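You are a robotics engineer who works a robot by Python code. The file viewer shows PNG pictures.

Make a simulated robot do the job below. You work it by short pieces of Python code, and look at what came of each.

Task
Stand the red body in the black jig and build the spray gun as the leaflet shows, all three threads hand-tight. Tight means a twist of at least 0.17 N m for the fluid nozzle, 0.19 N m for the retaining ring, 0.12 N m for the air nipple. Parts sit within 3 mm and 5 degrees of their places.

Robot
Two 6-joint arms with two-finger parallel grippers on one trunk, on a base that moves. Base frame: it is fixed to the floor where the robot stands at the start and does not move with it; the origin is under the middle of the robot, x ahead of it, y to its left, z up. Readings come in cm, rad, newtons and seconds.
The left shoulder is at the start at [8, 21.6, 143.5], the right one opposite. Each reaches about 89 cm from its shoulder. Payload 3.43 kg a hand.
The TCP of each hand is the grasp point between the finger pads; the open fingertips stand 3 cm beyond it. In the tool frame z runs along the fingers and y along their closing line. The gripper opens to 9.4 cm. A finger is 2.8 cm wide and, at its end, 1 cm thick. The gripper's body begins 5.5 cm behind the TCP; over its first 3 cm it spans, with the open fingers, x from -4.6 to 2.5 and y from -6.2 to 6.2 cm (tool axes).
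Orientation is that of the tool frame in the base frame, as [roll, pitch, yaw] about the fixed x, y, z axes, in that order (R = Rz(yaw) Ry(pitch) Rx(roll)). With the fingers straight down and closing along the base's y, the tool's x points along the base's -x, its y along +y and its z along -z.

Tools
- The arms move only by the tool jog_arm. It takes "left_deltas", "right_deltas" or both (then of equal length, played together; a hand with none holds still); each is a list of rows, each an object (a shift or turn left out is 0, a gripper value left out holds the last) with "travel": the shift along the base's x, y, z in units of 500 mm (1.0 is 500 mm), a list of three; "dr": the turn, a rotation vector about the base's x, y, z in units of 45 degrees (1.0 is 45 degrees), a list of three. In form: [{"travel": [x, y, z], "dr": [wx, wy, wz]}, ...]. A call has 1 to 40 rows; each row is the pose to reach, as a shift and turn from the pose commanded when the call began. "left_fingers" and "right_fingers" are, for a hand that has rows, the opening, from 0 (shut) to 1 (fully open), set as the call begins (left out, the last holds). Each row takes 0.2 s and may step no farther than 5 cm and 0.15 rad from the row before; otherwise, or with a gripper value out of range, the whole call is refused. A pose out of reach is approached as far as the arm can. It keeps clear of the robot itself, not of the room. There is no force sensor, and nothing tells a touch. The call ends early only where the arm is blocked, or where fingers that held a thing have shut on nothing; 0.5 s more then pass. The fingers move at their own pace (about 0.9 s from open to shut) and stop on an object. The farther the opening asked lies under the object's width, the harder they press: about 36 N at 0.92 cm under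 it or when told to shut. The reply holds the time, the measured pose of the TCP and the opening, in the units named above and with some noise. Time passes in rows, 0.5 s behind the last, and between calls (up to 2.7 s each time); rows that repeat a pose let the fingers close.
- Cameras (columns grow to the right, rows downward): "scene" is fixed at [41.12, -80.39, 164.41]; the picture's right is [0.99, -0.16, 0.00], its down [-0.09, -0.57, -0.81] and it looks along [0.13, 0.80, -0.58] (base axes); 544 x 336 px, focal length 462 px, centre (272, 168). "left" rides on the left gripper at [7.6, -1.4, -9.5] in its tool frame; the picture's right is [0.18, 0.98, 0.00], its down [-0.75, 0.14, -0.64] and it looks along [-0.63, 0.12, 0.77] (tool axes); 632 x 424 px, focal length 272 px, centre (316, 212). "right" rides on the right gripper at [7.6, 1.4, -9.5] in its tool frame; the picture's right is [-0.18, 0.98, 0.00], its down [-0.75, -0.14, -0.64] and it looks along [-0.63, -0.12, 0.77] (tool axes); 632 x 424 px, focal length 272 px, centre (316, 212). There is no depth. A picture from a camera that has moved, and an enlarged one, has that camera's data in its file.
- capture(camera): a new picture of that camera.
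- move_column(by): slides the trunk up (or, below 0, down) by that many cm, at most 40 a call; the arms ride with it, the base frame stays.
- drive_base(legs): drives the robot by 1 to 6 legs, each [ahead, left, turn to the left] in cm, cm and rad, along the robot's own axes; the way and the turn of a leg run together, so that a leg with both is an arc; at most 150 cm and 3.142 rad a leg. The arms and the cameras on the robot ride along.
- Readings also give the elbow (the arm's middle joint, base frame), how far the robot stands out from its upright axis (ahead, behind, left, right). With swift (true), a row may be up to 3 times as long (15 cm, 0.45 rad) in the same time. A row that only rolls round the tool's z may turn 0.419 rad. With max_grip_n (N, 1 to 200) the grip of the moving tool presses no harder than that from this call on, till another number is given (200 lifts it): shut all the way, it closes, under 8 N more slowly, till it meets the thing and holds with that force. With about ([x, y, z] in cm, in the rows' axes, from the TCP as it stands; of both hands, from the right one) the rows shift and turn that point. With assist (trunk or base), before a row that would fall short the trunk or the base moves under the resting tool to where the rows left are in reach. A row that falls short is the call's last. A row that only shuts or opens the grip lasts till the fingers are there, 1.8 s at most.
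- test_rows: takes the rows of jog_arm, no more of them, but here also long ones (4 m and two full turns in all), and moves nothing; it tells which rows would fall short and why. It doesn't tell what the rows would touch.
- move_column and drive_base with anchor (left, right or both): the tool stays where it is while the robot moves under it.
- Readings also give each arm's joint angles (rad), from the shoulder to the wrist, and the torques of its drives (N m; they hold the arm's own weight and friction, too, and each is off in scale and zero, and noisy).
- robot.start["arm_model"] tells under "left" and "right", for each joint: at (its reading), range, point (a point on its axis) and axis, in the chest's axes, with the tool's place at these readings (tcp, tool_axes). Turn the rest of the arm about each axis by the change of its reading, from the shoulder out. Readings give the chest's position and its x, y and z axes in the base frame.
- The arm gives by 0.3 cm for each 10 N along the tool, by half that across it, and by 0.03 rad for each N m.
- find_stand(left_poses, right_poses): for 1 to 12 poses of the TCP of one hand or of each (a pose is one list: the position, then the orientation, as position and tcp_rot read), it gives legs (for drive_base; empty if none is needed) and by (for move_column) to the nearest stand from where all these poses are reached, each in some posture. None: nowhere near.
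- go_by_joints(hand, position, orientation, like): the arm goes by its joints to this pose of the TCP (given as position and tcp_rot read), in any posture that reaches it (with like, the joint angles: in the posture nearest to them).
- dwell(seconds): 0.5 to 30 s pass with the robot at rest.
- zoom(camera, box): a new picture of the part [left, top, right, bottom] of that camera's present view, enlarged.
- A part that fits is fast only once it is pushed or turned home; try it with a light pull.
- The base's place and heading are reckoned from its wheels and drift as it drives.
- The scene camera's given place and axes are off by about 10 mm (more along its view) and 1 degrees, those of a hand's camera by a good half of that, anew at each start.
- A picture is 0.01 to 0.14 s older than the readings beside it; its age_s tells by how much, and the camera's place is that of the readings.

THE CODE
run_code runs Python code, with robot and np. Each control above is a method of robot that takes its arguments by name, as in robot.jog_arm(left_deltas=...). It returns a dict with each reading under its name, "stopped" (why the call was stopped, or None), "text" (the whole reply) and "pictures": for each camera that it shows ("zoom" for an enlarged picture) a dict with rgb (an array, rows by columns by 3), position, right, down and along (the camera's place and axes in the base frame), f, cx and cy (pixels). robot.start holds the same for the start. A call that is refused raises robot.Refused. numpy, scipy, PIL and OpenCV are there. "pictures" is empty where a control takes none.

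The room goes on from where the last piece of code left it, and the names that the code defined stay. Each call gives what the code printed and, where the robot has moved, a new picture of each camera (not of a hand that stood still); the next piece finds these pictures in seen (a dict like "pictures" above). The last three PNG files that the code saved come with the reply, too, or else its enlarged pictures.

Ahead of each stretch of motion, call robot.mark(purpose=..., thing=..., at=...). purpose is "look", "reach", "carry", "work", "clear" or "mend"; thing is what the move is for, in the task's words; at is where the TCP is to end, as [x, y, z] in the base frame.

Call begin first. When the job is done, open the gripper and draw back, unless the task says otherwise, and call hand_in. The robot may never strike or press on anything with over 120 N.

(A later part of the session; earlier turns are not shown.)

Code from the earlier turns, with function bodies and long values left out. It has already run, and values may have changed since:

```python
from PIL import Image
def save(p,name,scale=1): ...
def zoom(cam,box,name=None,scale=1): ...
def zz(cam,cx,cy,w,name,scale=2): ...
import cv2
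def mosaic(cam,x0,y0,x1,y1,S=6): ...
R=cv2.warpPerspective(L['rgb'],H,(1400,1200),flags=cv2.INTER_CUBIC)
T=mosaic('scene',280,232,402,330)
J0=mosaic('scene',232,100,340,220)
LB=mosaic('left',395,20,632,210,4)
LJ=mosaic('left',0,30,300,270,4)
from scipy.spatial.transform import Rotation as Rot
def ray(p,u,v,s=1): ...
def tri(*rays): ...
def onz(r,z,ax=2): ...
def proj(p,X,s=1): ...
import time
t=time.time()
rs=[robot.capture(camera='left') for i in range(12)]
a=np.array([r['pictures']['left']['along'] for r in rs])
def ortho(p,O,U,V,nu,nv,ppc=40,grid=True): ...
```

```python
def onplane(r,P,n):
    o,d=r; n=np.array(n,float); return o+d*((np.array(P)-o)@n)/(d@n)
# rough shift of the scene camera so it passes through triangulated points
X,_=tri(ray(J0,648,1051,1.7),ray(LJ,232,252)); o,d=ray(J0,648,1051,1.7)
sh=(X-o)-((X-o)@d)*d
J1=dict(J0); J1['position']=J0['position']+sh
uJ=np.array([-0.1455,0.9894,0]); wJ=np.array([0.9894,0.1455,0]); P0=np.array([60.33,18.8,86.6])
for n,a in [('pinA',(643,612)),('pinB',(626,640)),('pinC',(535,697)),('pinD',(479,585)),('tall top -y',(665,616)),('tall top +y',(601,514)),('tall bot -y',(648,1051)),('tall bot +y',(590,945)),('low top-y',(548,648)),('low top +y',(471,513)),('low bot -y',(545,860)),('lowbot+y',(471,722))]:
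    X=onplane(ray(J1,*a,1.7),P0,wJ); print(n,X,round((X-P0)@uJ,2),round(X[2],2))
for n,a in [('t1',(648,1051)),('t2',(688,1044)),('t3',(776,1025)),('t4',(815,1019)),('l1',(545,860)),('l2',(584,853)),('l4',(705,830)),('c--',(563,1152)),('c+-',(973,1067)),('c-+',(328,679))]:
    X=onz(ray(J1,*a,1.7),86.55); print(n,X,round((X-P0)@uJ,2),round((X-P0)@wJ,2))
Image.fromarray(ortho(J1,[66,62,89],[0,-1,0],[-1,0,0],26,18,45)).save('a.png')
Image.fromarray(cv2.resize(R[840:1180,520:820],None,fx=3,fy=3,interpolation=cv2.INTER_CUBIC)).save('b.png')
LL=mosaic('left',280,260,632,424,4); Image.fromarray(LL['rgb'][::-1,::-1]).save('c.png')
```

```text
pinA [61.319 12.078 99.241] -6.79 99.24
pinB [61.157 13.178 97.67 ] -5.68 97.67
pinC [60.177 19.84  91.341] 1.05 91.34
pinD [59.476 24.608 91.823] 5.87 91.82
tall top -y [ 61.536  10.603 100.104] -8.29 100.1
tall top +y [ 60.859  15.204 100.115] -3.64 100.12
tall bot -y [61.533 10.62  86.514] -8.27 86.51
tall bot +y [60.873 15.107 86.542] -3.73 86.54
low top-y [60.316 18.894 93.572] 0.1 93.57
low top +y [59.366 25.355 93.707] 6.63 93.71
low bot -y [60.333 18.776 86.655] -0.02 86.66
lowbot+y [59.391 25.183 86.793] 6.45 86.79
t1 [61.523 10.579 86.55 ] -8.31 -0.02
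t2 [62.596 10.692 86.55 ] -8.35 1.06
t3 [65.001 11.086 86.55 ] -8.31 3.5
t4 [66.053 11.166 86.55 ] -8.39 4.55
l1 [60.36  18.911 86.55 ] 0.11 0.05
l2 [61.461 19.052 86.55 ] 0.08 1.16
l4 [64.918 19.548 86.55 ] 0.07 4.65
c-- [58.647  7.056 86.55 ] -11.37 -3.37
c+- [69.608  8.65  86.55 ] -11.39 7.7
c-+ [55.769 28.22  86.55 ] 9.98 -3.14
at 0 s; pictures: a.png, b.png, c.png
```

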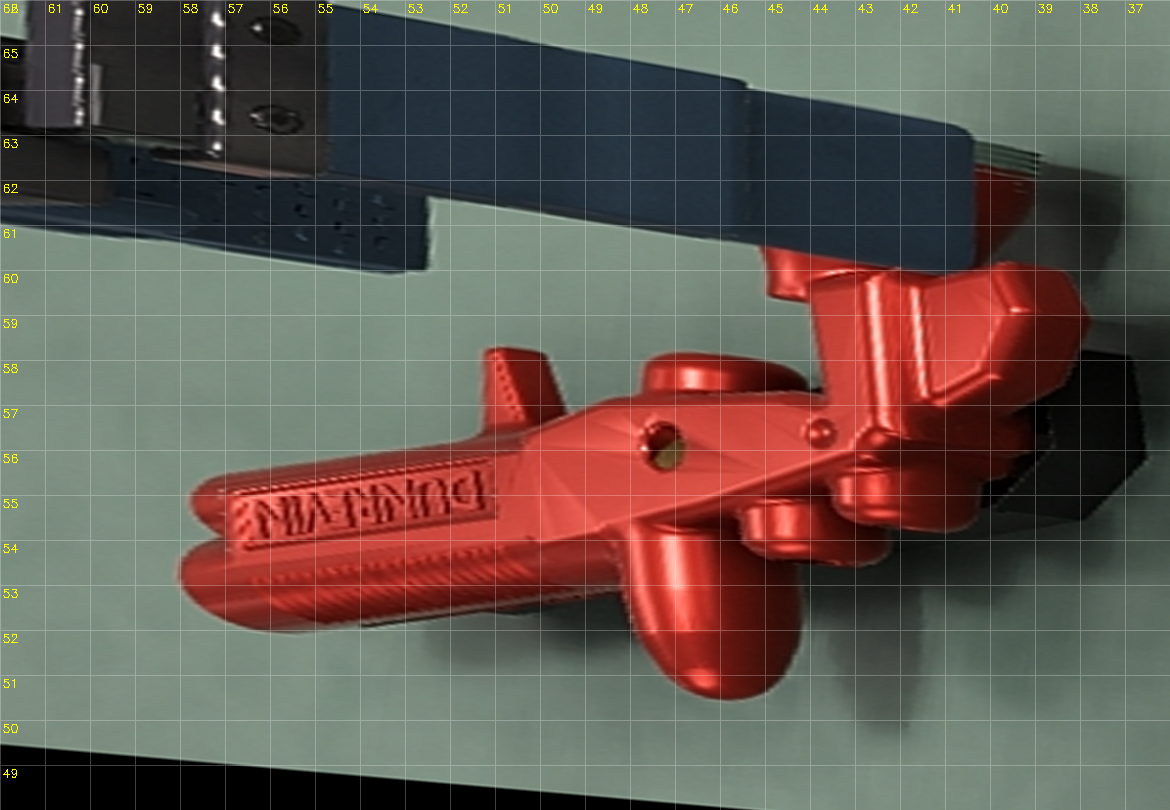

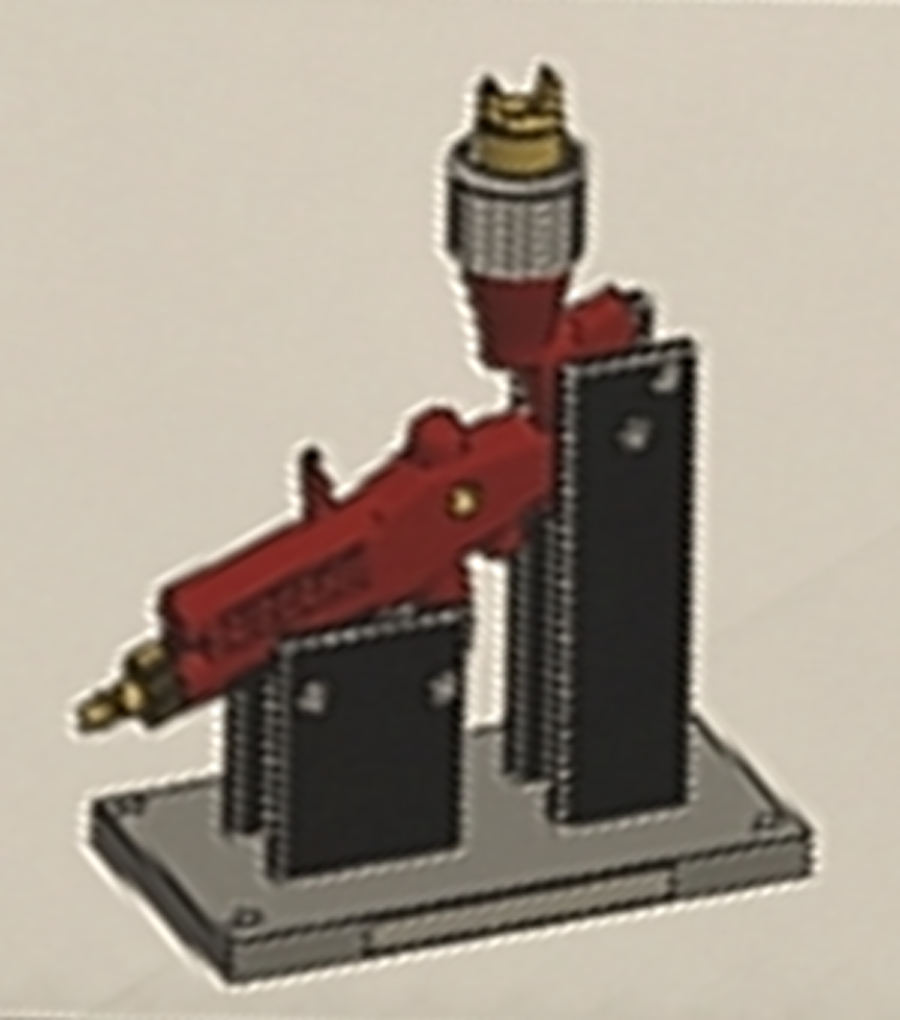

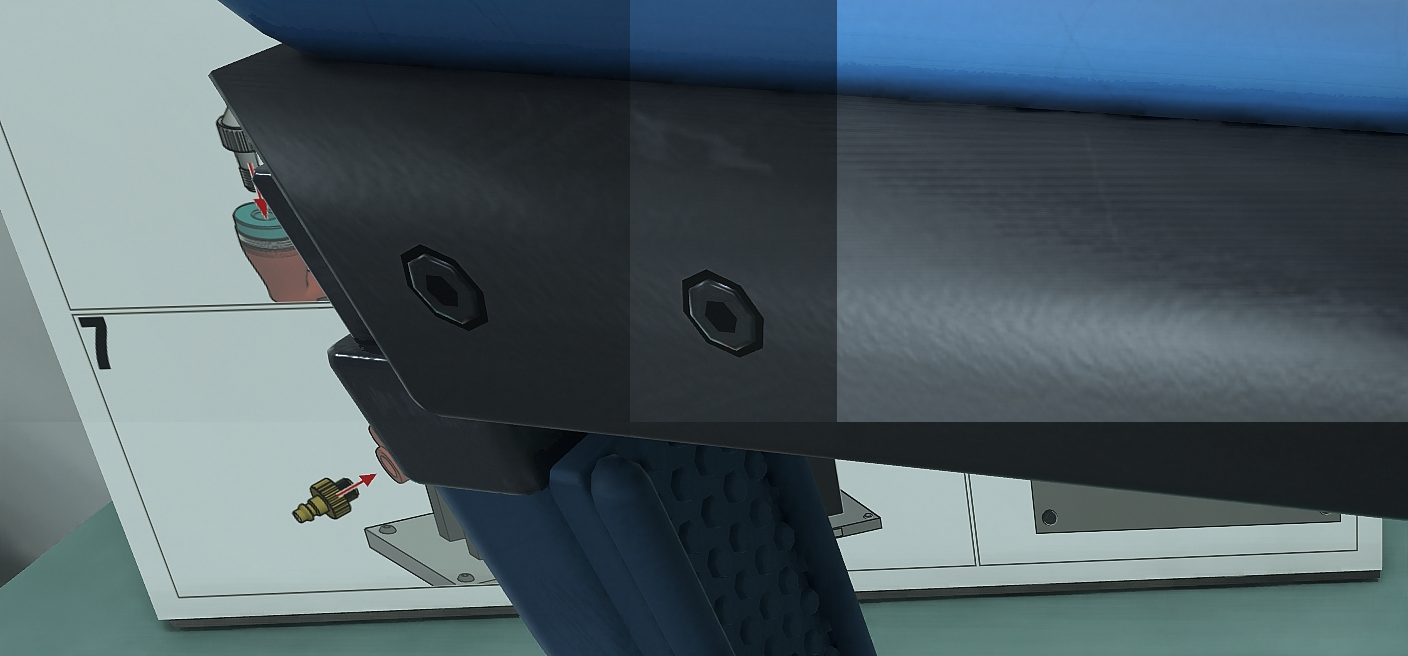

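```python
from scipy.optimize import least_squares
from scipy.spatial.transform import Slerp
AM=robot.start['arm_model']
def fk(h,q,chest=np.array([0,0,143.44]),hd=0,full=False):
    m=AM[h]; Rm=np.eye(3); t=np.zeros(3); pts=[]
    for i in range(7):
        p=np.array(m['point'][i]); a=np.array(m['axis'][i])
        pts.append(Rm@p+t)
        if i==2: continue
        Ri=Rot.from_rotvec(a/np.linalg.norm(a)*(q[i]-m['at'][i])).as_matrix()
        t=t+Rm@(p-Ri@p); Rm=Rm@Ri
    C=Rot.from_euler('z',hd).as_matrix()
    P=C@(Rm@np.array(m['tcp'])+t)+chest; RR=C@Rm@np.array(m['tool_axes']).T
    if full: return P,RR,np.array(pts)@C.T+chest
    return P,RR
IDX=[0,1,3,4,5,6]
def ik(h,P,Rm,q0,chest=np.array([0,0,143.44]),hd=0):
    rg=np.array(AM[h]['range'])[IDX]
    def f(x):
        q=np.zeros(7); q[IDX]=x; p,r=fk(h,q,chest,hd)
        return np.r_[p-P,30*Rot.from_matrix(r@Rm.T).as_rotvec()]
    s=least_squares(f,np.clip(np.array(q0)[IDX],rg[:,0]+1e-3,rg[:,1]-1e-3),bounds=(rg[:,0],rg[:,1]),xtol=1e-5,ftol=1e-5)
    q=np.zeros(7); q[IDX]=s.x
    return q,np.linalg.norm(s.fun)
def rv(a,ang): 
    a=np.array(a,float); return Rot.from_rotvec(a/np.linalg.norm(a)*np.radians(ang)).as_matrix()
def Rz(a): return rv([0,0,1],a)
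DOWN=np.diag([-1.,1,-1]); Z=np.array([0,0,1.])
def rpy(r): return Rot.from_euler('xyz',r).as_matrix()
CMD={'left':[np.array([58.32,31.27,99.98]),DOWN.copy()],'right':[np.array([49.76,-51.56,99.93]),DOWN.copy()]}
last=robot.start
def path(h,wps,vmax=3.5,wmax=0.125,blend=0.12,ease=True,start=None):
    P=[(start or CMD[h])[0]]+[np.array(w[0],float) for w in wps]; Rs=[(start or CMD[h])[1]]+[w[1] for w in wps]
    d=[]
    for i in range(len(wps)):
        v=wps[i][2] if len(wps[i])>2 else vmax
        d.append(max(np.linalg.norm(P[i+1]-P[i])/v,Rot.from_matrix(Rs[i+1]@Rs[i].T).magnitude()/wmax,1e-3))
    s=np.r_[0,np.cumsum(d)]; T=s[-1]; sl=Slerp(s,Rot.from_matrix(np.array(Rs))); P=np.array(P)
    w=min(2.0,T) if ease else 1e-3   # box filter width in rows: eases ends and rounds corners
    n=int(np.ceil(T+w)); out=[]
    for k in range(1,n+1):
        c=k*(T+w)/n; ts=np.clip(np.linspace(c-w,c,15),0,T)
        out.append((np.array([np.interp(ts,s,P[:,j]).mean() for j in range(3)]),sl(ts).mean().as_matrix()))
    return out
def rows(h,ps):
    return [{'travel':((p-CMD[h][0])/50).tolist(),'dr':(Rot.from_matrix(r@CMD[h][1].T).as_rotvec()/(np.pi/4)).tolist()} for p,r in ps]
LOG=[]
def play(h,ps,f=None,quiet=False,**kw):
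    global last
    a={h+'_deltas':rows(h,ps)}
    if f is not None: a[h+'_fingers']=float(np.clip(f/9.42,0,1))
    r=robot.jog_arm(**a,**kw); last=r
    CMD[h]=[ps[-1][0].copy(),ps[-1][1].copy()]
    LOG.append((h,CMD[h],{k:v for k,v in r.items() if k!='pictures'}))
    if not quiet or r['stopped']: rep(h,r)
    return r
def rep(h,r):
    print('t',r['clock'],'stop',r['stopped'],'pos',r[h+'_position'],'err',np.array(r[h+'_position'])-CMD[h][0],'rot err',Rot.from_matrix(rpy(r[h+'_tcp_rot'])@CMD[h][1].T).as_rotvec(),'w',r[h+'_grip_width'])
    print('  q',r[h+'_joint angles'],'tau',r[h+'_joint torques'],'chest',r['chest position'])
def go(h,wps,f=None,vmax=3.5,wmax=0.125,**kw): return play(h,path(h,wps,vmax,wmax),f,**kw)
def test(h,ps): print(robot.test_rows(**{h+'_deltas':rows(h,ps)})['text'])
def chk(h,ps,q0=None,chest=None,every=1):
    q=np.array(last[h+'_joint angles']) if q0 is None else q0
    chest=np.array(last['chest position']) if chest is None else chest
    for i,(p,r) in enumerate(ps):
        q,e=ik(h,p,r,q,chest)
        if i%every==0 or i==len(ps)-1 or e>.05:
            pts=fk(h,q,chest,full=True)[2]; print(i,p,np.round(q,2),round(e,2),'elb',np.round(pts[3],1),'wr',np.round(pts[5],1))
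    return q
Rg=Rz(-81.7)@DOWN; Pg=np.array([53.6,55.2,90.5])
Rb=rv(uJ,-90)@Rz(12.4); Rf=Rb@Rg; Pf=P0*[1,1,0]+uJ*8.6+wJ*0.8+Z*93.4
print(Rf)
ps=path('left',[(Pg+[0,0,8],Rg),(Pg,Rg)]); q=chk('left',ps,every=4)
ps2=path('left',[(Pg+[0,0,6],Rg),(Pf+[0,8,10],Rf),(Pf+[0,0,8],Rf),(Pf,Rf)],start=(Pg,Rg)); q=chk('left',ps2,q0=q,every=2)
for a in [(190,105),(250,336),(190,95),(300,84)]: print(onz(ray(robot.start['pictures']['scene'],*a),85.3))
```

```text
[[-0.142 -0.031  0.989]
 [ 0.967  0.211  0.145]
 [-0.214  0.977 -0.   ]]
0 [58.213 31.811 99.947] [ 0.2   0.48  0.    1.44 -0.   -1.92 -0.23] 0.0 elb [ 27.7  25.6 113.1] wr [ 58.2  31.8 120.4]
4 [56.705 39.46  99.473] [ 0.35  0.5   0.    1.4  -0.   -1.9  -0.84] 0.0 elb [ 27.3  28.7 113.4] wr [ 56.7  39.5 120. ]
8 [55.081 47.69  98.964] [ 0.51  0.55  0.    1.29 -0.   -1.84 -1.48] 0.0 elb [ 27.5  32.4 114.6] wr [ 55.1  47.7 119.5]
12 [53.651 54.941 96.882] [ 0.63  0.64  0.    1.08 -0.   -1.71 -2.04] 0.0 elb [ 27.9  36.1 116.5] wr [ 53.7  54.9 117.4]
15 [53.6 55.2 90.5] [ 0.64  0.66  0.    0.83 -0.   -1.49 -2.06] 0.0 elb [ 28.4  36.6 117.2] wr [ 53.6  55.2 111. ]
0 [53.6  55.2  91.36] [ 0.64  0.65  0.    0.87 -0.   -1.53 -2.06] 0.0 elb [ 28.2  36.5 117. ] wr [ 53.6  55.2 111.9]
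2 [53.772 54.656 96.002] [ 0.63  0.61  0.    1.1   0.02 -1.67 -2.05] 0.0 elb [ 27.1  35.7 115.8] wr [ 52.9  54.6 116.5]
4 [54.621 51.979 97.624] [ 0.63  0.46  0.    1.37  0.14 -1.62 -2.01] 0.0 elb [ 23.9  33.1 112.7] wr [ 49.4  51.7 117.5]
6 [55.568 48.995 98.665] [ 0.62  0.32  0.    1.57  0.25 -1.46 -1.96] 0.0 elb [ 20.3  30.3 110.3] wr [ 45.9  48.4 116.7]
8 [56.514 46.01  99.706] [ 0.59  0.19  0.    1.7   0.35 -1.24 -1.94] 0.0 elb [ 16.8  27.5 108.6] wr [ 42.9  44.9 115. ]
10 [ 57.46   43.026 100.748] [ 0.55  0.08  0.    1.76  0.45 -0.97 -1.94] 0.0 elb [ 13.6  25.  107.6] wr [ 40.6  41.4 112.4]
12 [ 58.406  40.042 101.789] [ 0.48 -0.01  0.    1.76  0.58 -0.65 -2.01] 0.0 elb [ 11.1  23.2 107.2] wr [ 39.4  37.9 109.1]
14 [ 59.353  37.058 102.83 ] [ 0.39 -0.06  0.    1.69  0.92 -0.32 -2.29] 0.0 elb [  9.6  22.3 107.1] wr [ 39.2  34.4 105.5]
16 [ 59.866  32.47  102.653] [ 0.24 -0.08  0.    1.64  1.65 -0.1  -3.  ] 0.18 elb [  8.8  21.8 107. ] wr [ 39.6  29.5 102.9]
17 [ 59.87   29.47  101.677] [ 0.15 -0.1   0.    1.64  1.65 -0.01 -3.  ] 0.8 elb [  8.3  21.7 107. ] wr [ 39.6  26.5 102.6]
18 [59.87  27.758 99.67 ] [ 0.1  -0.09  0.    1.54  0.38  0.13 -1.74] 0.0 elb [  8.6  21.7 107. ] wr [39.6 24.8 99.7]
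20 [59.87  27.425 94.26 ] [ 0.09 -0.04  0.    1.31  0.19  0.3  -1.54] 0.0 elb [ 10.4  21.8 107.1] wr [39.6 24.4 94.3]
21 [59.87  27.425 93.4  ] [ 0.09 -0.03  0.    1.27  0.18  0.33 -1.52] 0.0 elb [ 10.8  21.9 107.1] wr [39.6 24.4 93.4]
[35.159 72.802 85.3  ]
[ 45.392 -26.061  85.3  ]
[35.272 80.948 85.3  ]
[78.416 83.847 85.3  ]
at 0 s; pictures: none, as the robot has not moved
```

```python
V={}
def full(cam,name,S=3,box=None):
    W,H=(544,336) if cam=='scene' else (632,424)
    p=mosaic(cam,*(box or (0,0,W,H)),S)
    p['cam']=cam; p['read']={k:v for k,v in last.items() if k not in('pictures','arm_model')}
    p['cmd']={h:[c.copy() for c in CMD[h]] for h in CMD}
    V[name]=p; return p
full('left','L0'); full('right','R0'); full('scene','S0',4)
robot.mark(purpose='reach',thing='red body',at=[53.6,55.2,90.5])
r=go('left',[([55.5,46,99],Rz(-35)@DOWN)])
p=full('left','L1'); Image.fromarray(p['rgb'][:900]).save('a.png')
```

```text
t 1.9 stop None pos [55.56, 45.96, 98.98] err [ 0.06 -0.04 -0.02] rot err [-0.     0.     0.002] w 9.43
  q [0.475, 0.543, 0.0, 1.302, -0.002, -1.847, -1.084] tau [-0.29, 18.5, 0.03, 7.22, -0.05, -0.33, 0.15] chest [0.09, 0.06, 143.44]
at 2 s; pictures: scene, left, a.png
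```

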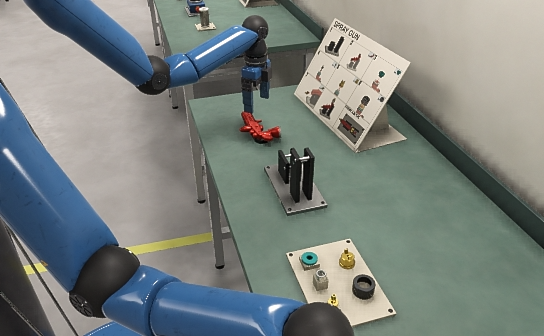

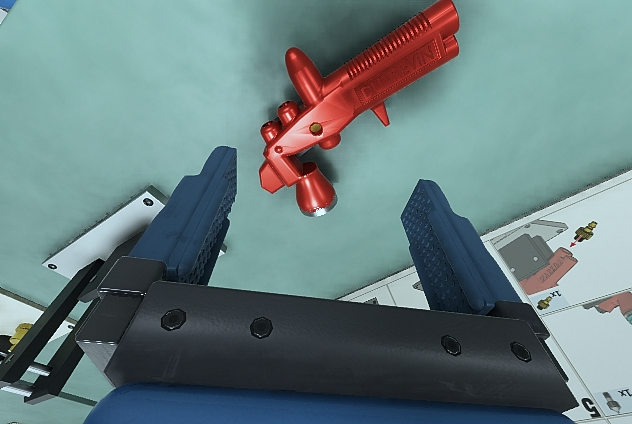

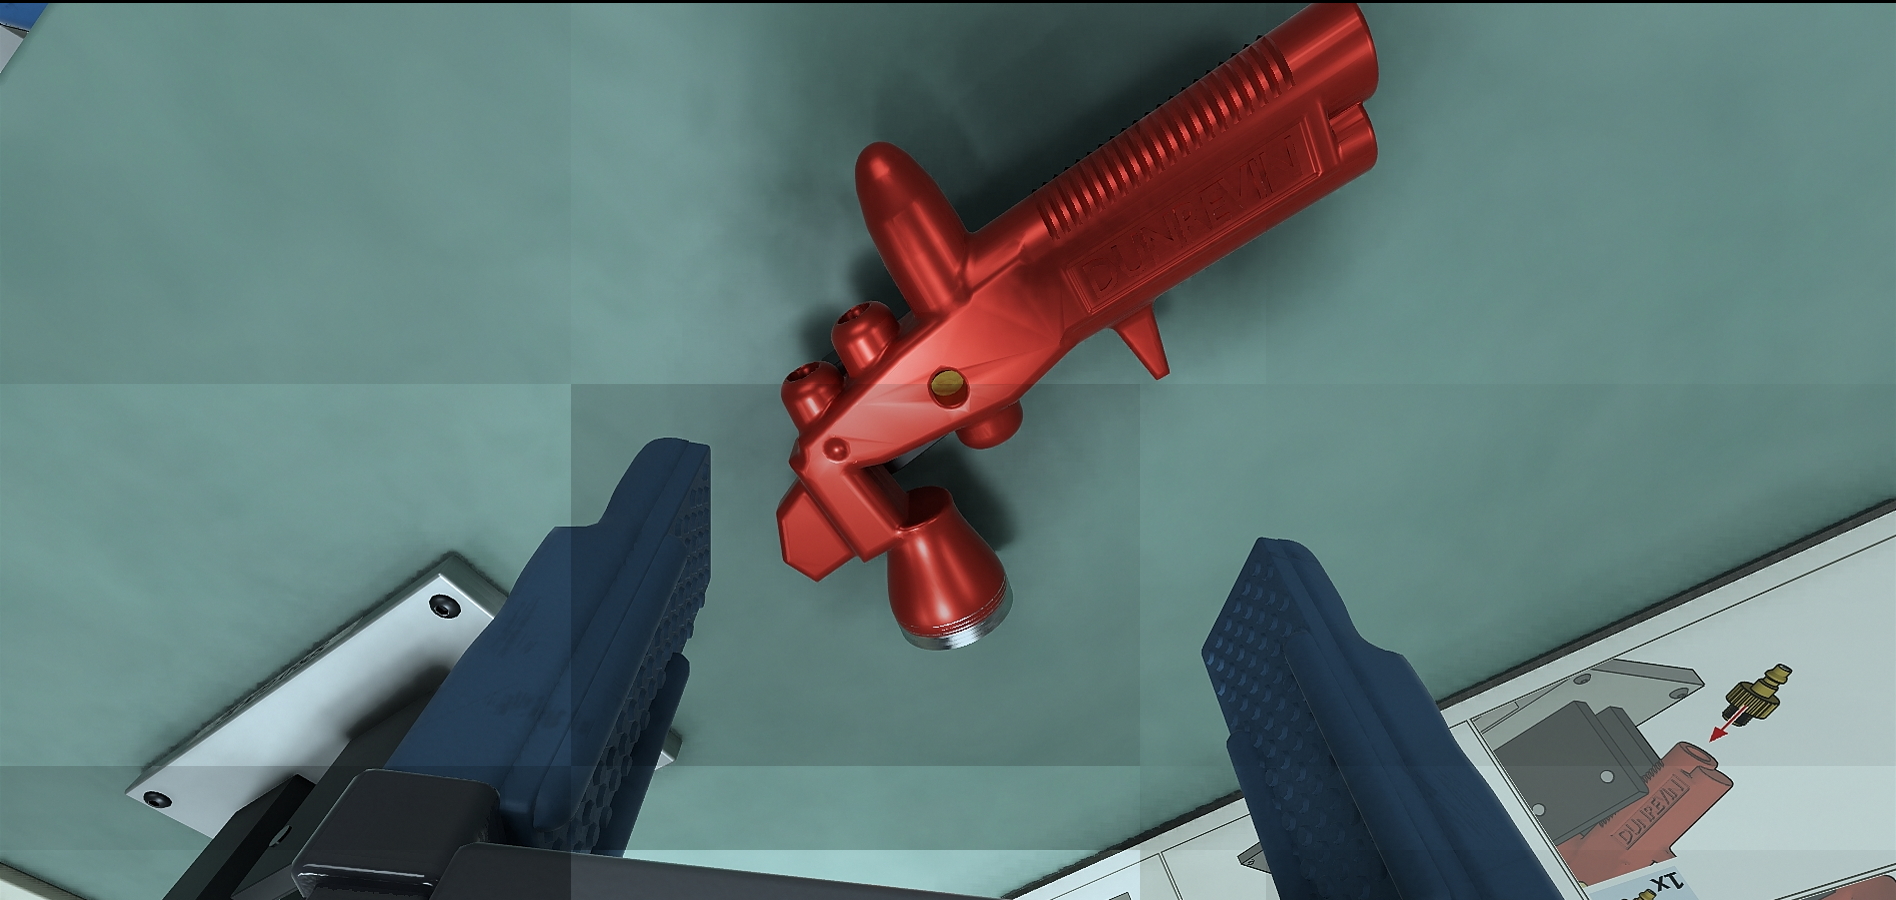

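```python
full('scene','S1',6,(220,40,340,220))
r=go('left',[([53.6,55.2,95.5],Rz(-81.7)@DOWN)],f=6.0)
p=full('left','L2'); Image.fromarray(p['rgb'][:900]).save('a.png')
Image.fromarray(ortho(V['L1'],[66,60,89],[0,-1,0],[-1,0,0],24,18,50)).save('b.png')
Image.fromarray(ortho(V['L2'],[66,60,89],[0,-1,0],[-1,0,0],24,18,50)).save('c.png')
full('scene','S2',6,(220,40,340,220));
```

```text
t 4.2 stop None pos [53.6, 55.26, 95.59] err [-0.    0.06  0.09] rot err [0.001 0.003 0.002] w 6.03
  q [0.635, 0.644, 0.0, 1.021, -0.002, -1.667, -2.058] tau [-0.39, 20.14, 0.72, 7.43, 0.07, -0.19, 0.06] chest [0.08, 0.05, 143.44]
at 4 s; pictures: scene, left, a.png, b.png, c.png
```

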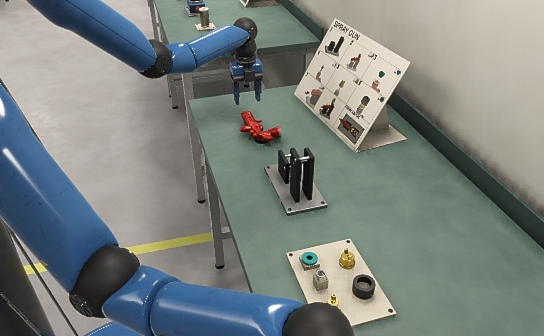

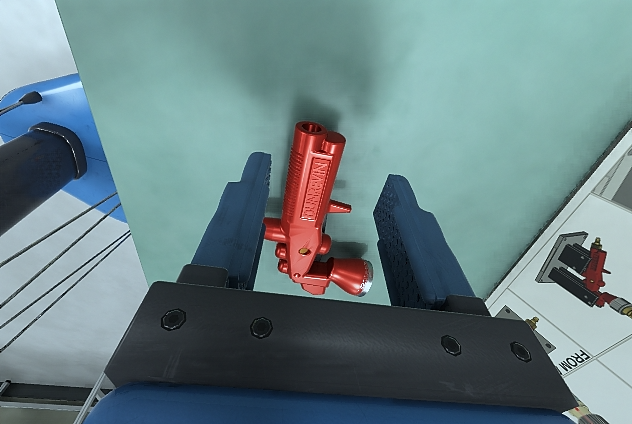

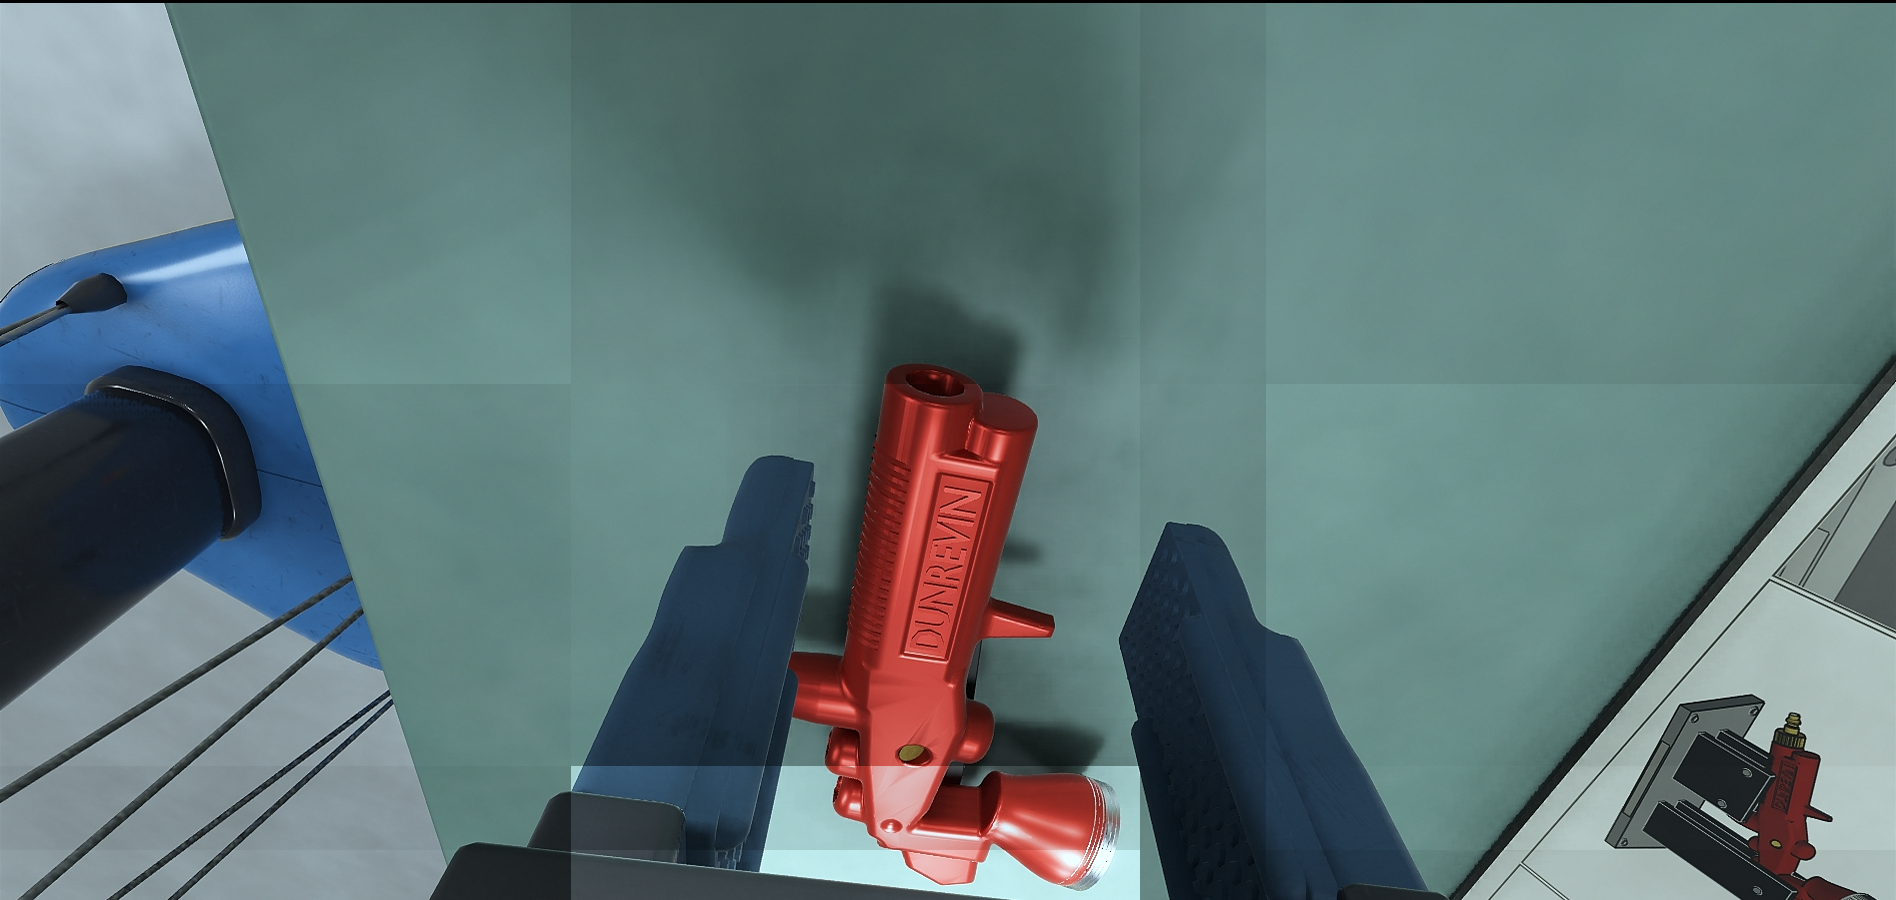

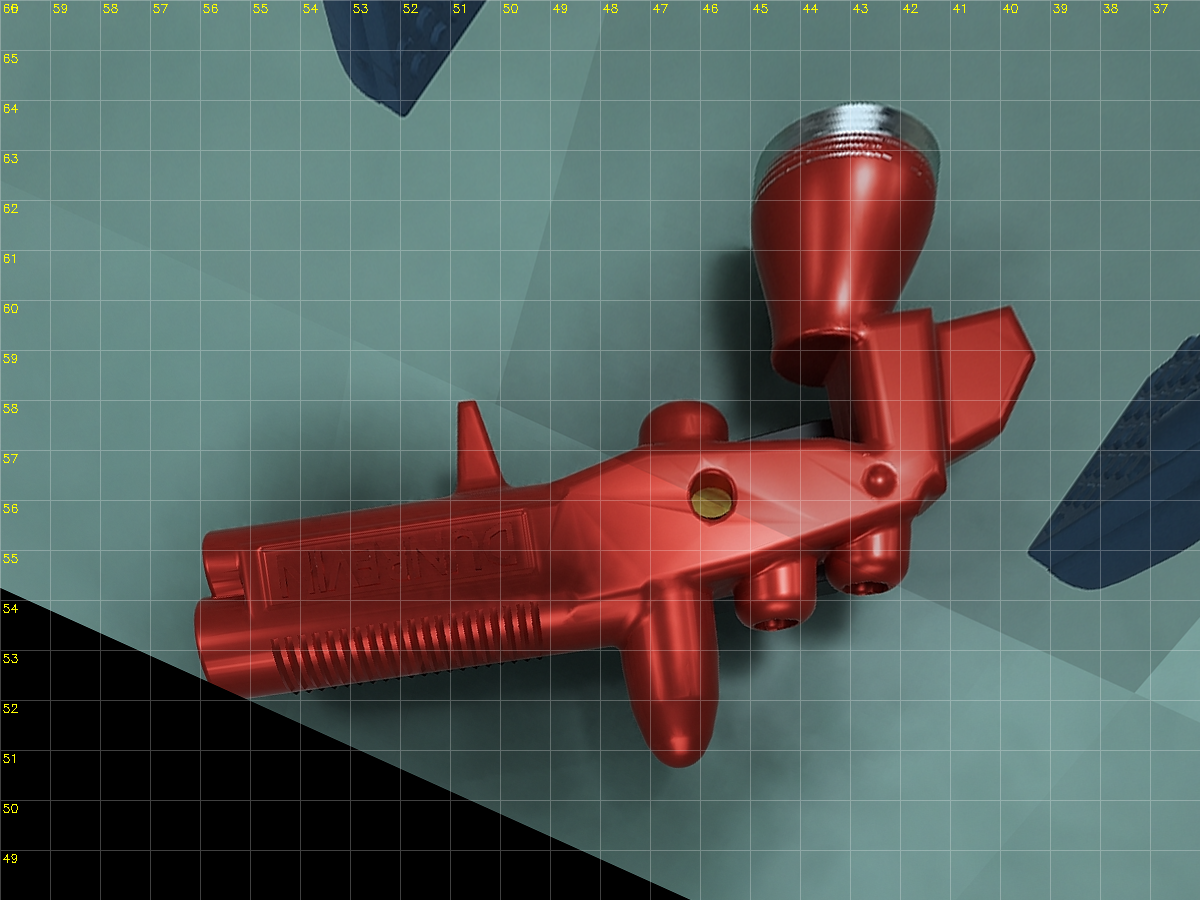

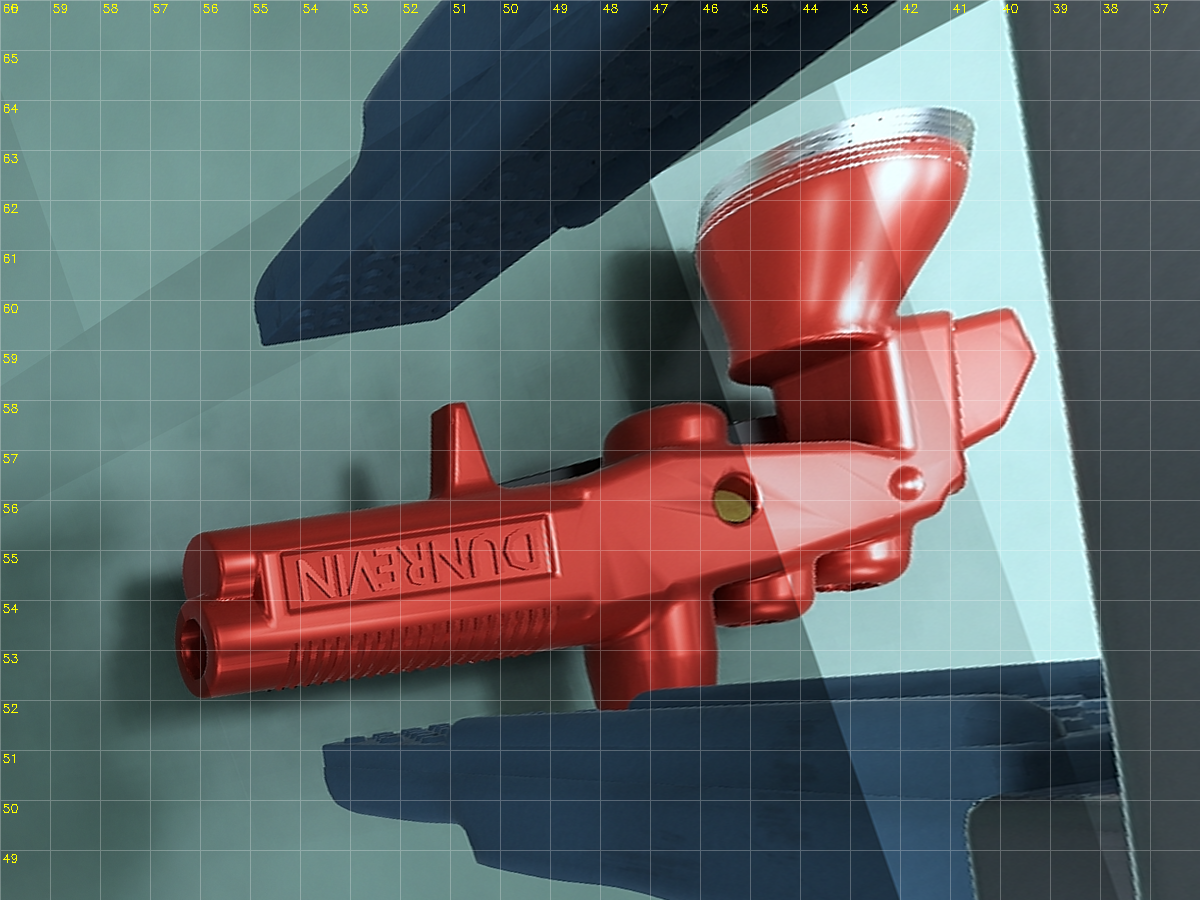

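```python
def crops(items,name,half=24,k=5,cols=5,gamma=0.75):
    tiles=[]
    for (vn,u,v,lab) in items:
        p=V[vn] if isinstance(vn,str) else vn
        M=np.array([[k,0,(half-u+.5)*k-.5],[0,k,(half-v+.5)*k-.5]],float)
        t=cv2.warpAffine(p['rgb'],M,(2*half*k,2*half*k),flags=cv2.INTER_CUBIC)
        t=(255*(t/255.)**gamma).astype(np.uint8); c=half*k
        for d in range(-(half//5)*5,half+1,5):
            L_=4 if d%10==0 else 2
            if d!=0:
                cv2.line(t,(c+d*k,c-L_),(c+d*k,c+L_),(0,255,0),1); cv2.line(t,(c-L_,c+d*k),(c+L_,c+d*k),(0,255,0),1)
        cv2.circle(t,(c,c),2,(0,255,0),-1)
        cv2.putText(t,f'{vn if isinstance(vn,str) else ""} {lab} {u:.0f},{v:.0f}',(3,14),0,.45,(255,255,0),1)
        t[-1]=0;t[:,-1]=0; tiles.append(t)
    while len(tiles)%cols: tiles.append(tiles[0]*0)
    Image.fromarray(np.vstack([np.hstack(tiles[i:i+cols]) for i in range(0,len(tiles),cols)])).save(name)
V['LB']=dict(V['L0'],**LB); V['LJ']=dict(V['L0'],**LJ); V['J0']=dict(V['S0'],**J0); V['T']=dict(V['S0'],**T)
OBS={}
def ob(vn,name,u,v,s=1): OBS[(vn,name)]=np.array([u/s,v/s])
for n,u,v in [('hole',616,519),('riv',396,500),('labA',908,463),('labB',860,548)]: ob('LB',n,u,v,1.3)
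for n,u,v in [('s--',50,125),('s-+',1069,177),('s++',1094,577),('pinD',835,380),('pinC',555,357),('lt-',445,412),('lt+',868,431),('lb-',640,272),('lb+',964,287),('tb-',232,252),('tb+',460,263)]: ob('LJ',n,u,v)
for n,u,v in [('hole',948,387),('riv',837,449),('labA',1060,266),('labB',1088,313),('s-+',440,606),('s--',153,800)]: ob('L1',n,u,v)
for n,u,v in [('hole',913,754),('riv',890,826),('labA',903,655),('labB',947,660)]: ob('L2',n,u,v)
for n,u,v in [('hole',250,268),('riv',275,324),('s--',588,1110),('s-+',369,681),('pinD',479,585),('pinC',535,697),('lt-',548,648),('lt+',471,513),('lb-',545,860),('lb+',471,722),('tb-',648,1051),('tb+',590,945),('labA',186,216),('labB',217,209)]: ob('J0',n,u,v,1.7)
it=[(a,*OBS[a,b],b) for a,b in OBS]
crops(it[:20],'a.png'); crops(it[20:],'b.png')
Image.fromarray((255*(mosaic('left',215,135,455,265,5)['rgb']/255.)**.6).astype(np.uint8)).save('c.png')
```

```text
at 4 s; pictures: a.png, b.png, c.png
```

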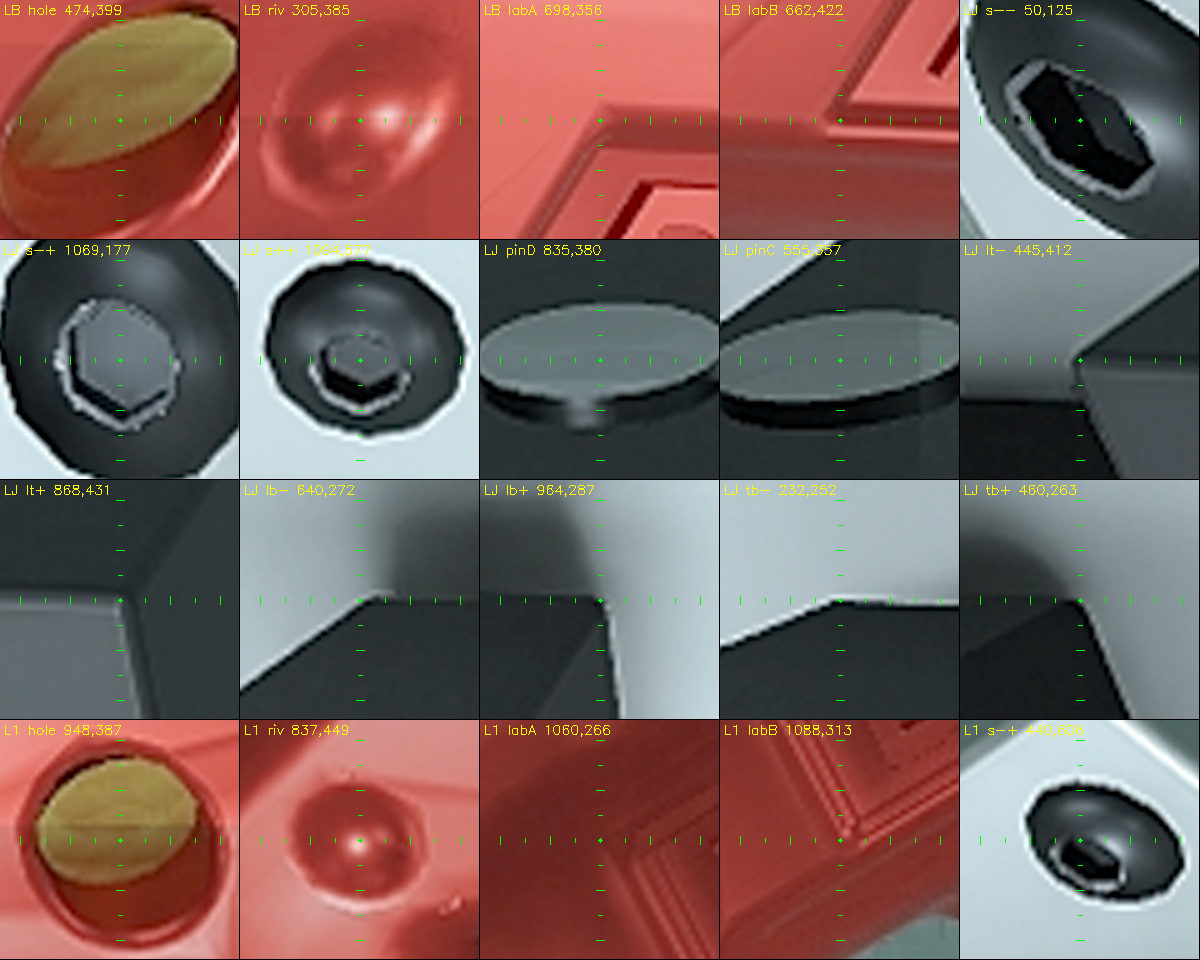

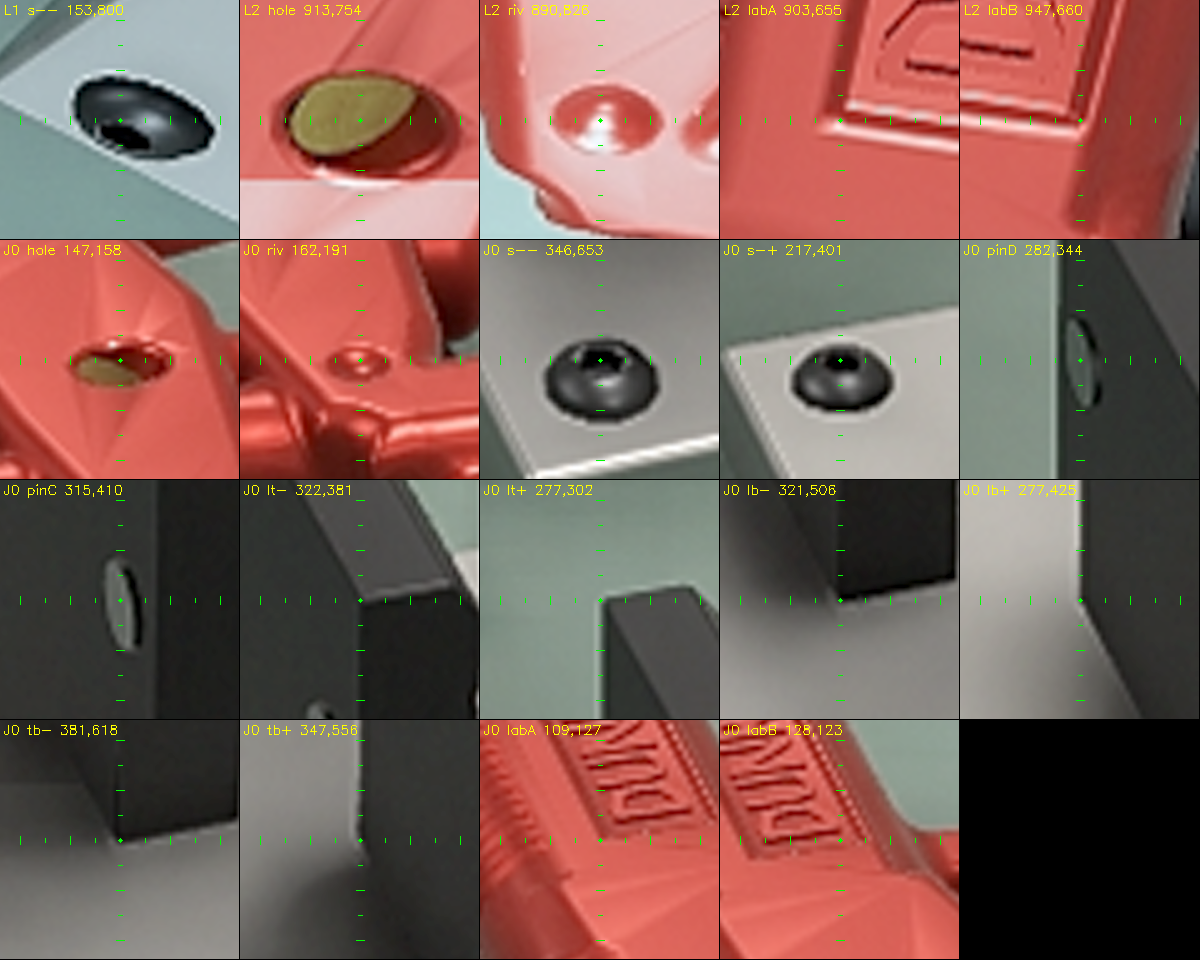

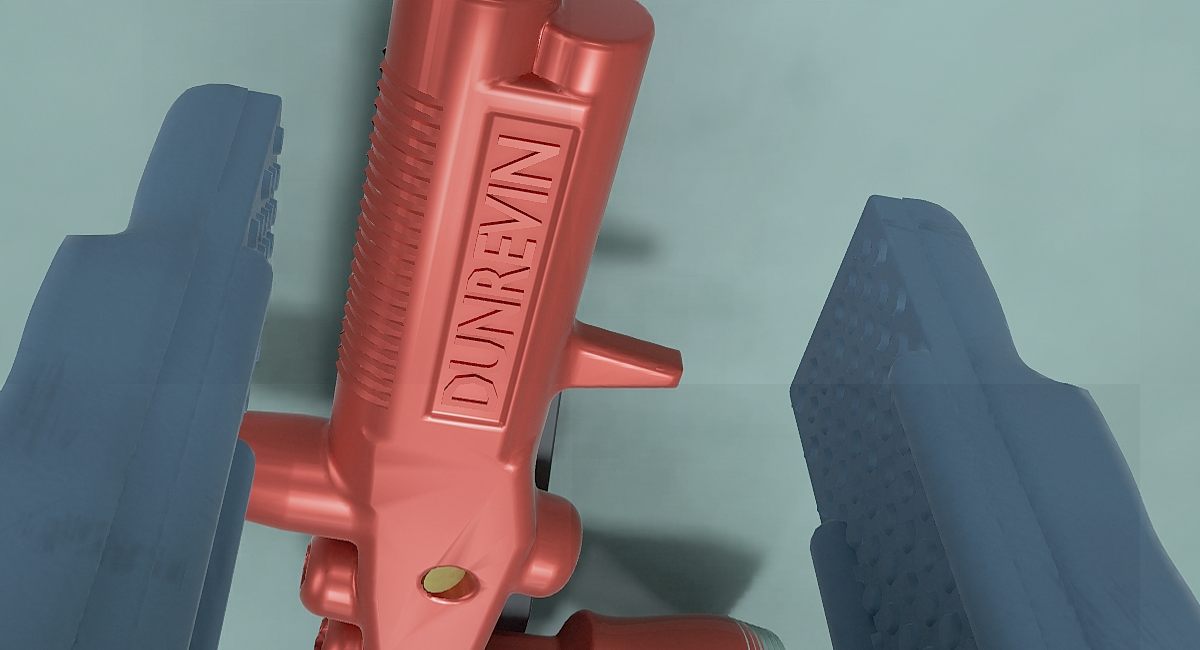

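```python
def adj(vn,n,du,dv): OBS[vn,n]+=[du,dv]
for a in [('LB','labA',0,-2),('LB','labB',-2,3),('LB','riv',0,-1),('LJ','s--',0,1.7),('LJ','s-+',-.7,.7),('LJ','s++',0,2),('LJ','pinD',0,-2),('LJ','pinC',0,-1),('LJ','lt-',-1,.5),('LJ','lt+',1,1),('LJ','lb-',1,-.5),
          ('L1','hole',.5,1),('L1','labB',1,2),('L1','s-+',1.5,4.3),('L1','s--',.5,3.5),('L2','hole',1,1.5),('L2','labA',-2,1.5),('L2','labB',0,2.5),('J0','hole',-.5,.3),('J0','riv',0,.5),('J0','pinC',0,1),('J0','labB',3,0),('J0','labA',1,0)]: adj(*a)
def camR(p): return np.array([p['right'],p['down'],p['along']],float).T
MOUNT={}
for h,vs in [('left',['L0','L1','L2']),('right',['R0'])]:
    ts=[];rs_=[]
    for vn in vs:
        p=V[vn]; Rt=rpy(p['read'][h+'_tcp_rot']); ts.append(Rt.T@(p['position']-np.array(p['read'][h+'_position']))); rs_.append(Rt.T@camR(p))
    MOUNT[h]=(np.mean(ts,0),Rot.from_matrix(np.array(rs_)).mean().as_matrix()); print(np.array(ts))
SC=(np.array(J0['position']),Rot.from_matrix(camR(J0)).as_matrix())
def E(v): return Rot.from_rotvec(v).as_matrix()
def prior_pose(p,h):
    Pr=np.array(p['read'][h+'_position']); Rr=rpy(p['read'][h+'_tcp_rot']); Pc,Rc=p['cmd'][h]
    w=p.get('wread',0.4)
    if np.linalg.norm(Pr-Pc)>0.22: w=1
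    return Pc+w*(Pr-Pc), E(w*Rot.from_matrix(Rr@Rc.T).as_rotvec())@Rc
CAL={'left':np.zeros(6),'right':np.zeros(6),'scene':np.zeros(6)}; PC={}; PTS={}
def tool(p,h=None,PC_=None):
    h=h or p['cam']; key=(h,p['read']['clock']); 
    if ('pp',h) not in p: p['pp',h]=prior_pose(p,h)
    P,Rm=p['pp',h]; c=(PC_ or PC).get(key)
    return (P,Rm) if c is None else (P+c[:3],E(c[3:])@Rm)
def cam(p,CAL_=None,PC_=None):
    if isinstance(p,str): p=V[p]
    c=(CAL_ or CAL)[p['cam']]
    if p['cam']=='scene': o=SC[0]+c[:3]; Rc=SC[1]@E(c[3:])
    else:
        P,Rm=tool(p,None,PC_); t,Rc=MOUNT[p['cam']]; o=P+Rm@(t+c[:3]); Rc=Rm@Rc@E(c[3:])
    q=dict(p); q.update(position=o,right=Rc[:,0],down=Rc[:,1],along=Rc[:,2]); return q
FOBS=[('L1','left',1,1,1260,538),('L1','left',-1,1,1201,653),('L1','left',1,-1,710,446),('L1','left',-1,-1,711,578),
      ('L2','left',1,1,(215+871/5)*3,(135+195/5)*3),('L2','left',-1,1,(215+790/5)*3,(135+390/5)*3),('L2','left',1,-1,(215+281/5)*3,(135+96/5)*3)]
LEVEL=[['s--','s-+','s++','s+-'],['lb-','lb+','tb-','tb+'],['lt-','lt+']]
PLUMB=[['lb-','lt-'],['lb+','lt+']]
FG=np.array([1.35,0.05,2.95])
def BA(verbose=True):
    global FG
    names=sorted({n for _,n in OBS}); views=sorted({v for v,_ in OBS}|{f[0] for f in FOBS})
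    for n in names:
        if n not in PTS:
            rr=[ray(cam(v),*OBS[v,m]) for v,m in OBS if m==n]
            PTS[n]=tri(*rr)[0] if len(rr)>1 else onz(rr[0],87)
    keys=sorted({(V[v]['cam'],V[v]['read']['clock']) for v in views if V[v]['cam']!='scene'}|{(f[1],V[f[0]]['read']['clock']) for f in FOBS})
    x0=np.r_[CAL['left'],CAL['right'],CAL['scene'],FG,np.concatenate([PC.get(k,np.zeros(6)) for k in keys]),np.concatenate([PTS[n] for n in names])]
    byv={v:[n for w,n in OBS if w==v] for v in views}
    def un(x):
        C={'left':x[:6],'right':x[6:12],'scene':x[12:18]}; pc={k:x[21+6*i:27+6*i] for i,k in enumerate(keys)}; o=21+6*len(keys)
        return C,x[18:21],pc,{n:x[o+3*i:o+3*i+3] for i,n in enumerate(names)}
    def f(x,show=False):
        C,fg,pc,pt=un(x); res=[]; cs={v:cam(v,C,pc) for v in views}
        for v in views:
            if not byv[v]: continue
            e=proj(cs[v],np.array([pt[n] for n in byv[v]]))-np.array([OBS[v,n] for n in byv[v]]); res.append(e.ravel()/1.0)
            if show: print(v,' '.join('%s(%.1f,%.1f)'%(n,*d) for n,d in zip(byv[v],e) if np.linalg.norm(d)>1.5),'rms %.2f'%np.sqrt((e**2).mean()))
        for v,h,sx,sy,u,w in FOBS:
            P,Rm=tool(V[v],h,pc); X=P+Rm@np.array([sx*fg[0],sy*(V[v].get('w',V[v]['read'][h+'_grip_width'])/2+fg[1]),fg[2]])
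            e=proj(cs[v],X)[0]-[u,w]; res.append(e/2.0)
            if show: print('F',v,sx,sy,np.round(e,1),end=';')
        for h in('left','right'): res.append(C[h]/[.4,.4,.4,.008,.008,.008])
        res.append(C['scene']/[1,1.5,1.2,.015,.015,.015]); res.append((fg-[1.35,.05,2.95])/[.1,.1,.05])
        for k in keys: res.append(pc[k]/[.03,.03,.03,.0012,.0012,.0012])
        for g in LEVEL:
            z=np.array([pt[n][2] for n in g if n in pt]); res.append((z-z.mean())/.015)
        for a,b in PLUMB: res.append((pt[a]-pt[b])[:2]/.02)
        res.append((x-x0)[21+6*len(keys):]/30)
        return np.concatenate(res)
    s=least_squares(f,x0,loss='soft_l1',f_scale=2,x_scale='jac',max_nfev=25)
    C,FG,pc,pt=un(s.x); CAL.update(C); PC.update(pc); PTS.update(pt)
    sd=np.sqrt(np.diag(np.linalg.inv(s.jac.T@s.jac)))
    if verbose:
        f(s.x,True); print('\ncost',s.cost,'FG',FG)
        for i,h in enumerate(CAL): print(h,CAL[h][:3],np.degrees(CAL[h][3:]),'sd',sd[6*i:6*i+3],np.degrees(sd[6*i+3:6*i+6]))
    return un(sd)[3]
ob('J0','s+-',926,1041,1.7)
sd=BA()
for n in PTS: print(n,PTS[n],sd[n])
save(V['S2'],'a.png',1.5); save(V['S1'],'b.png',1.5)
```

```text
[[ 7.437 -1.331 -9.457]
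 [ 7.537 -1.38  -9.449]
 [ 7.576 -1.42  -9.419]]
[[ 7.669  1.619 -9.491]]
J0 labB(1.9,-0.9) rms 0.54
L1  rms 0.59
L2 riv(1.7,-0.4) labA(-2.8,0.1) rms 1.19
LB  rms 0.56
LJ  rms 0.23
F L1 1 1 [ 0.1 -0.5];F L1 -1 1 [ 1.  -0.5];F L1 1 -1 [-0.5  0.8];F L1 -1 -1 [-1.2  2.4];F L2 1 1 [-0.1  0.2];F L2 -1 1 [-0.3  1.3];F L2 1 -1 [1.2 1.5];
cost 29.61959112813914 FG [1.35  0.024 3.248]
left [ 0.479 -0.637  0.564] [ 0.337 -0.215 -0.052] sd [0.086 0.038 0.259] [0.145 0.129 0.12 ]
right [ 0. -0. -0.] [-0.  0.  0.] sd [0.4 0.4 0.4] [0.458 0.458 0.458]
scene [-0.388  1.475 -1.149] [-0.602 -0.138  0.362] sd [0.533 0.596 0.721] [0.213 0.214 0.246]
hole [55.25  45.518 88.159] [0.051 0.041 0.254]
labA [53.709 49.06  88.178] [0.051 0.048 0.254]
labB [54.994 49.3   88.216] [0.047 0.046 0.254]
lb+ [58.573 24.382 85.796] [0.085 0.058 0.269]
lb- [59.465 17.893 85.802] [0.097 0.085 0.269]
lt+ [58.58  24.388 92.75 ] [0.084 0.056 0.26 ]
lt- [59.471 17.904 92.748] [0.096 0.084 0.26 ]
pinC [59.248 18.588 90.661] [0.096 0.084 0.264]
pinD [58.579 23.369 91.07 ] [0.088 0.062 0.264]
riv [55.553 42.145 88.174] [0.055 0.039 0.255]
s++ [64.924 27.626 86.064] [0.091 0.058 0.267]
s+- [67.531  8.734 86.064] [0.139 0.168 0.267]
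s-+ [56.035 26.381 86.065] [0.083 0.053 0.266]
s-- [58.649  7.577 86.065] [0.119 0.132 0.268]
tb+ [59.972 14.272 85.794] [0.106 0.103 0.269]
tb- [60.59   9.791 85.8  ] [0.115 0.125 0.269]
at 4 s; pictures: a.png, b.png
```

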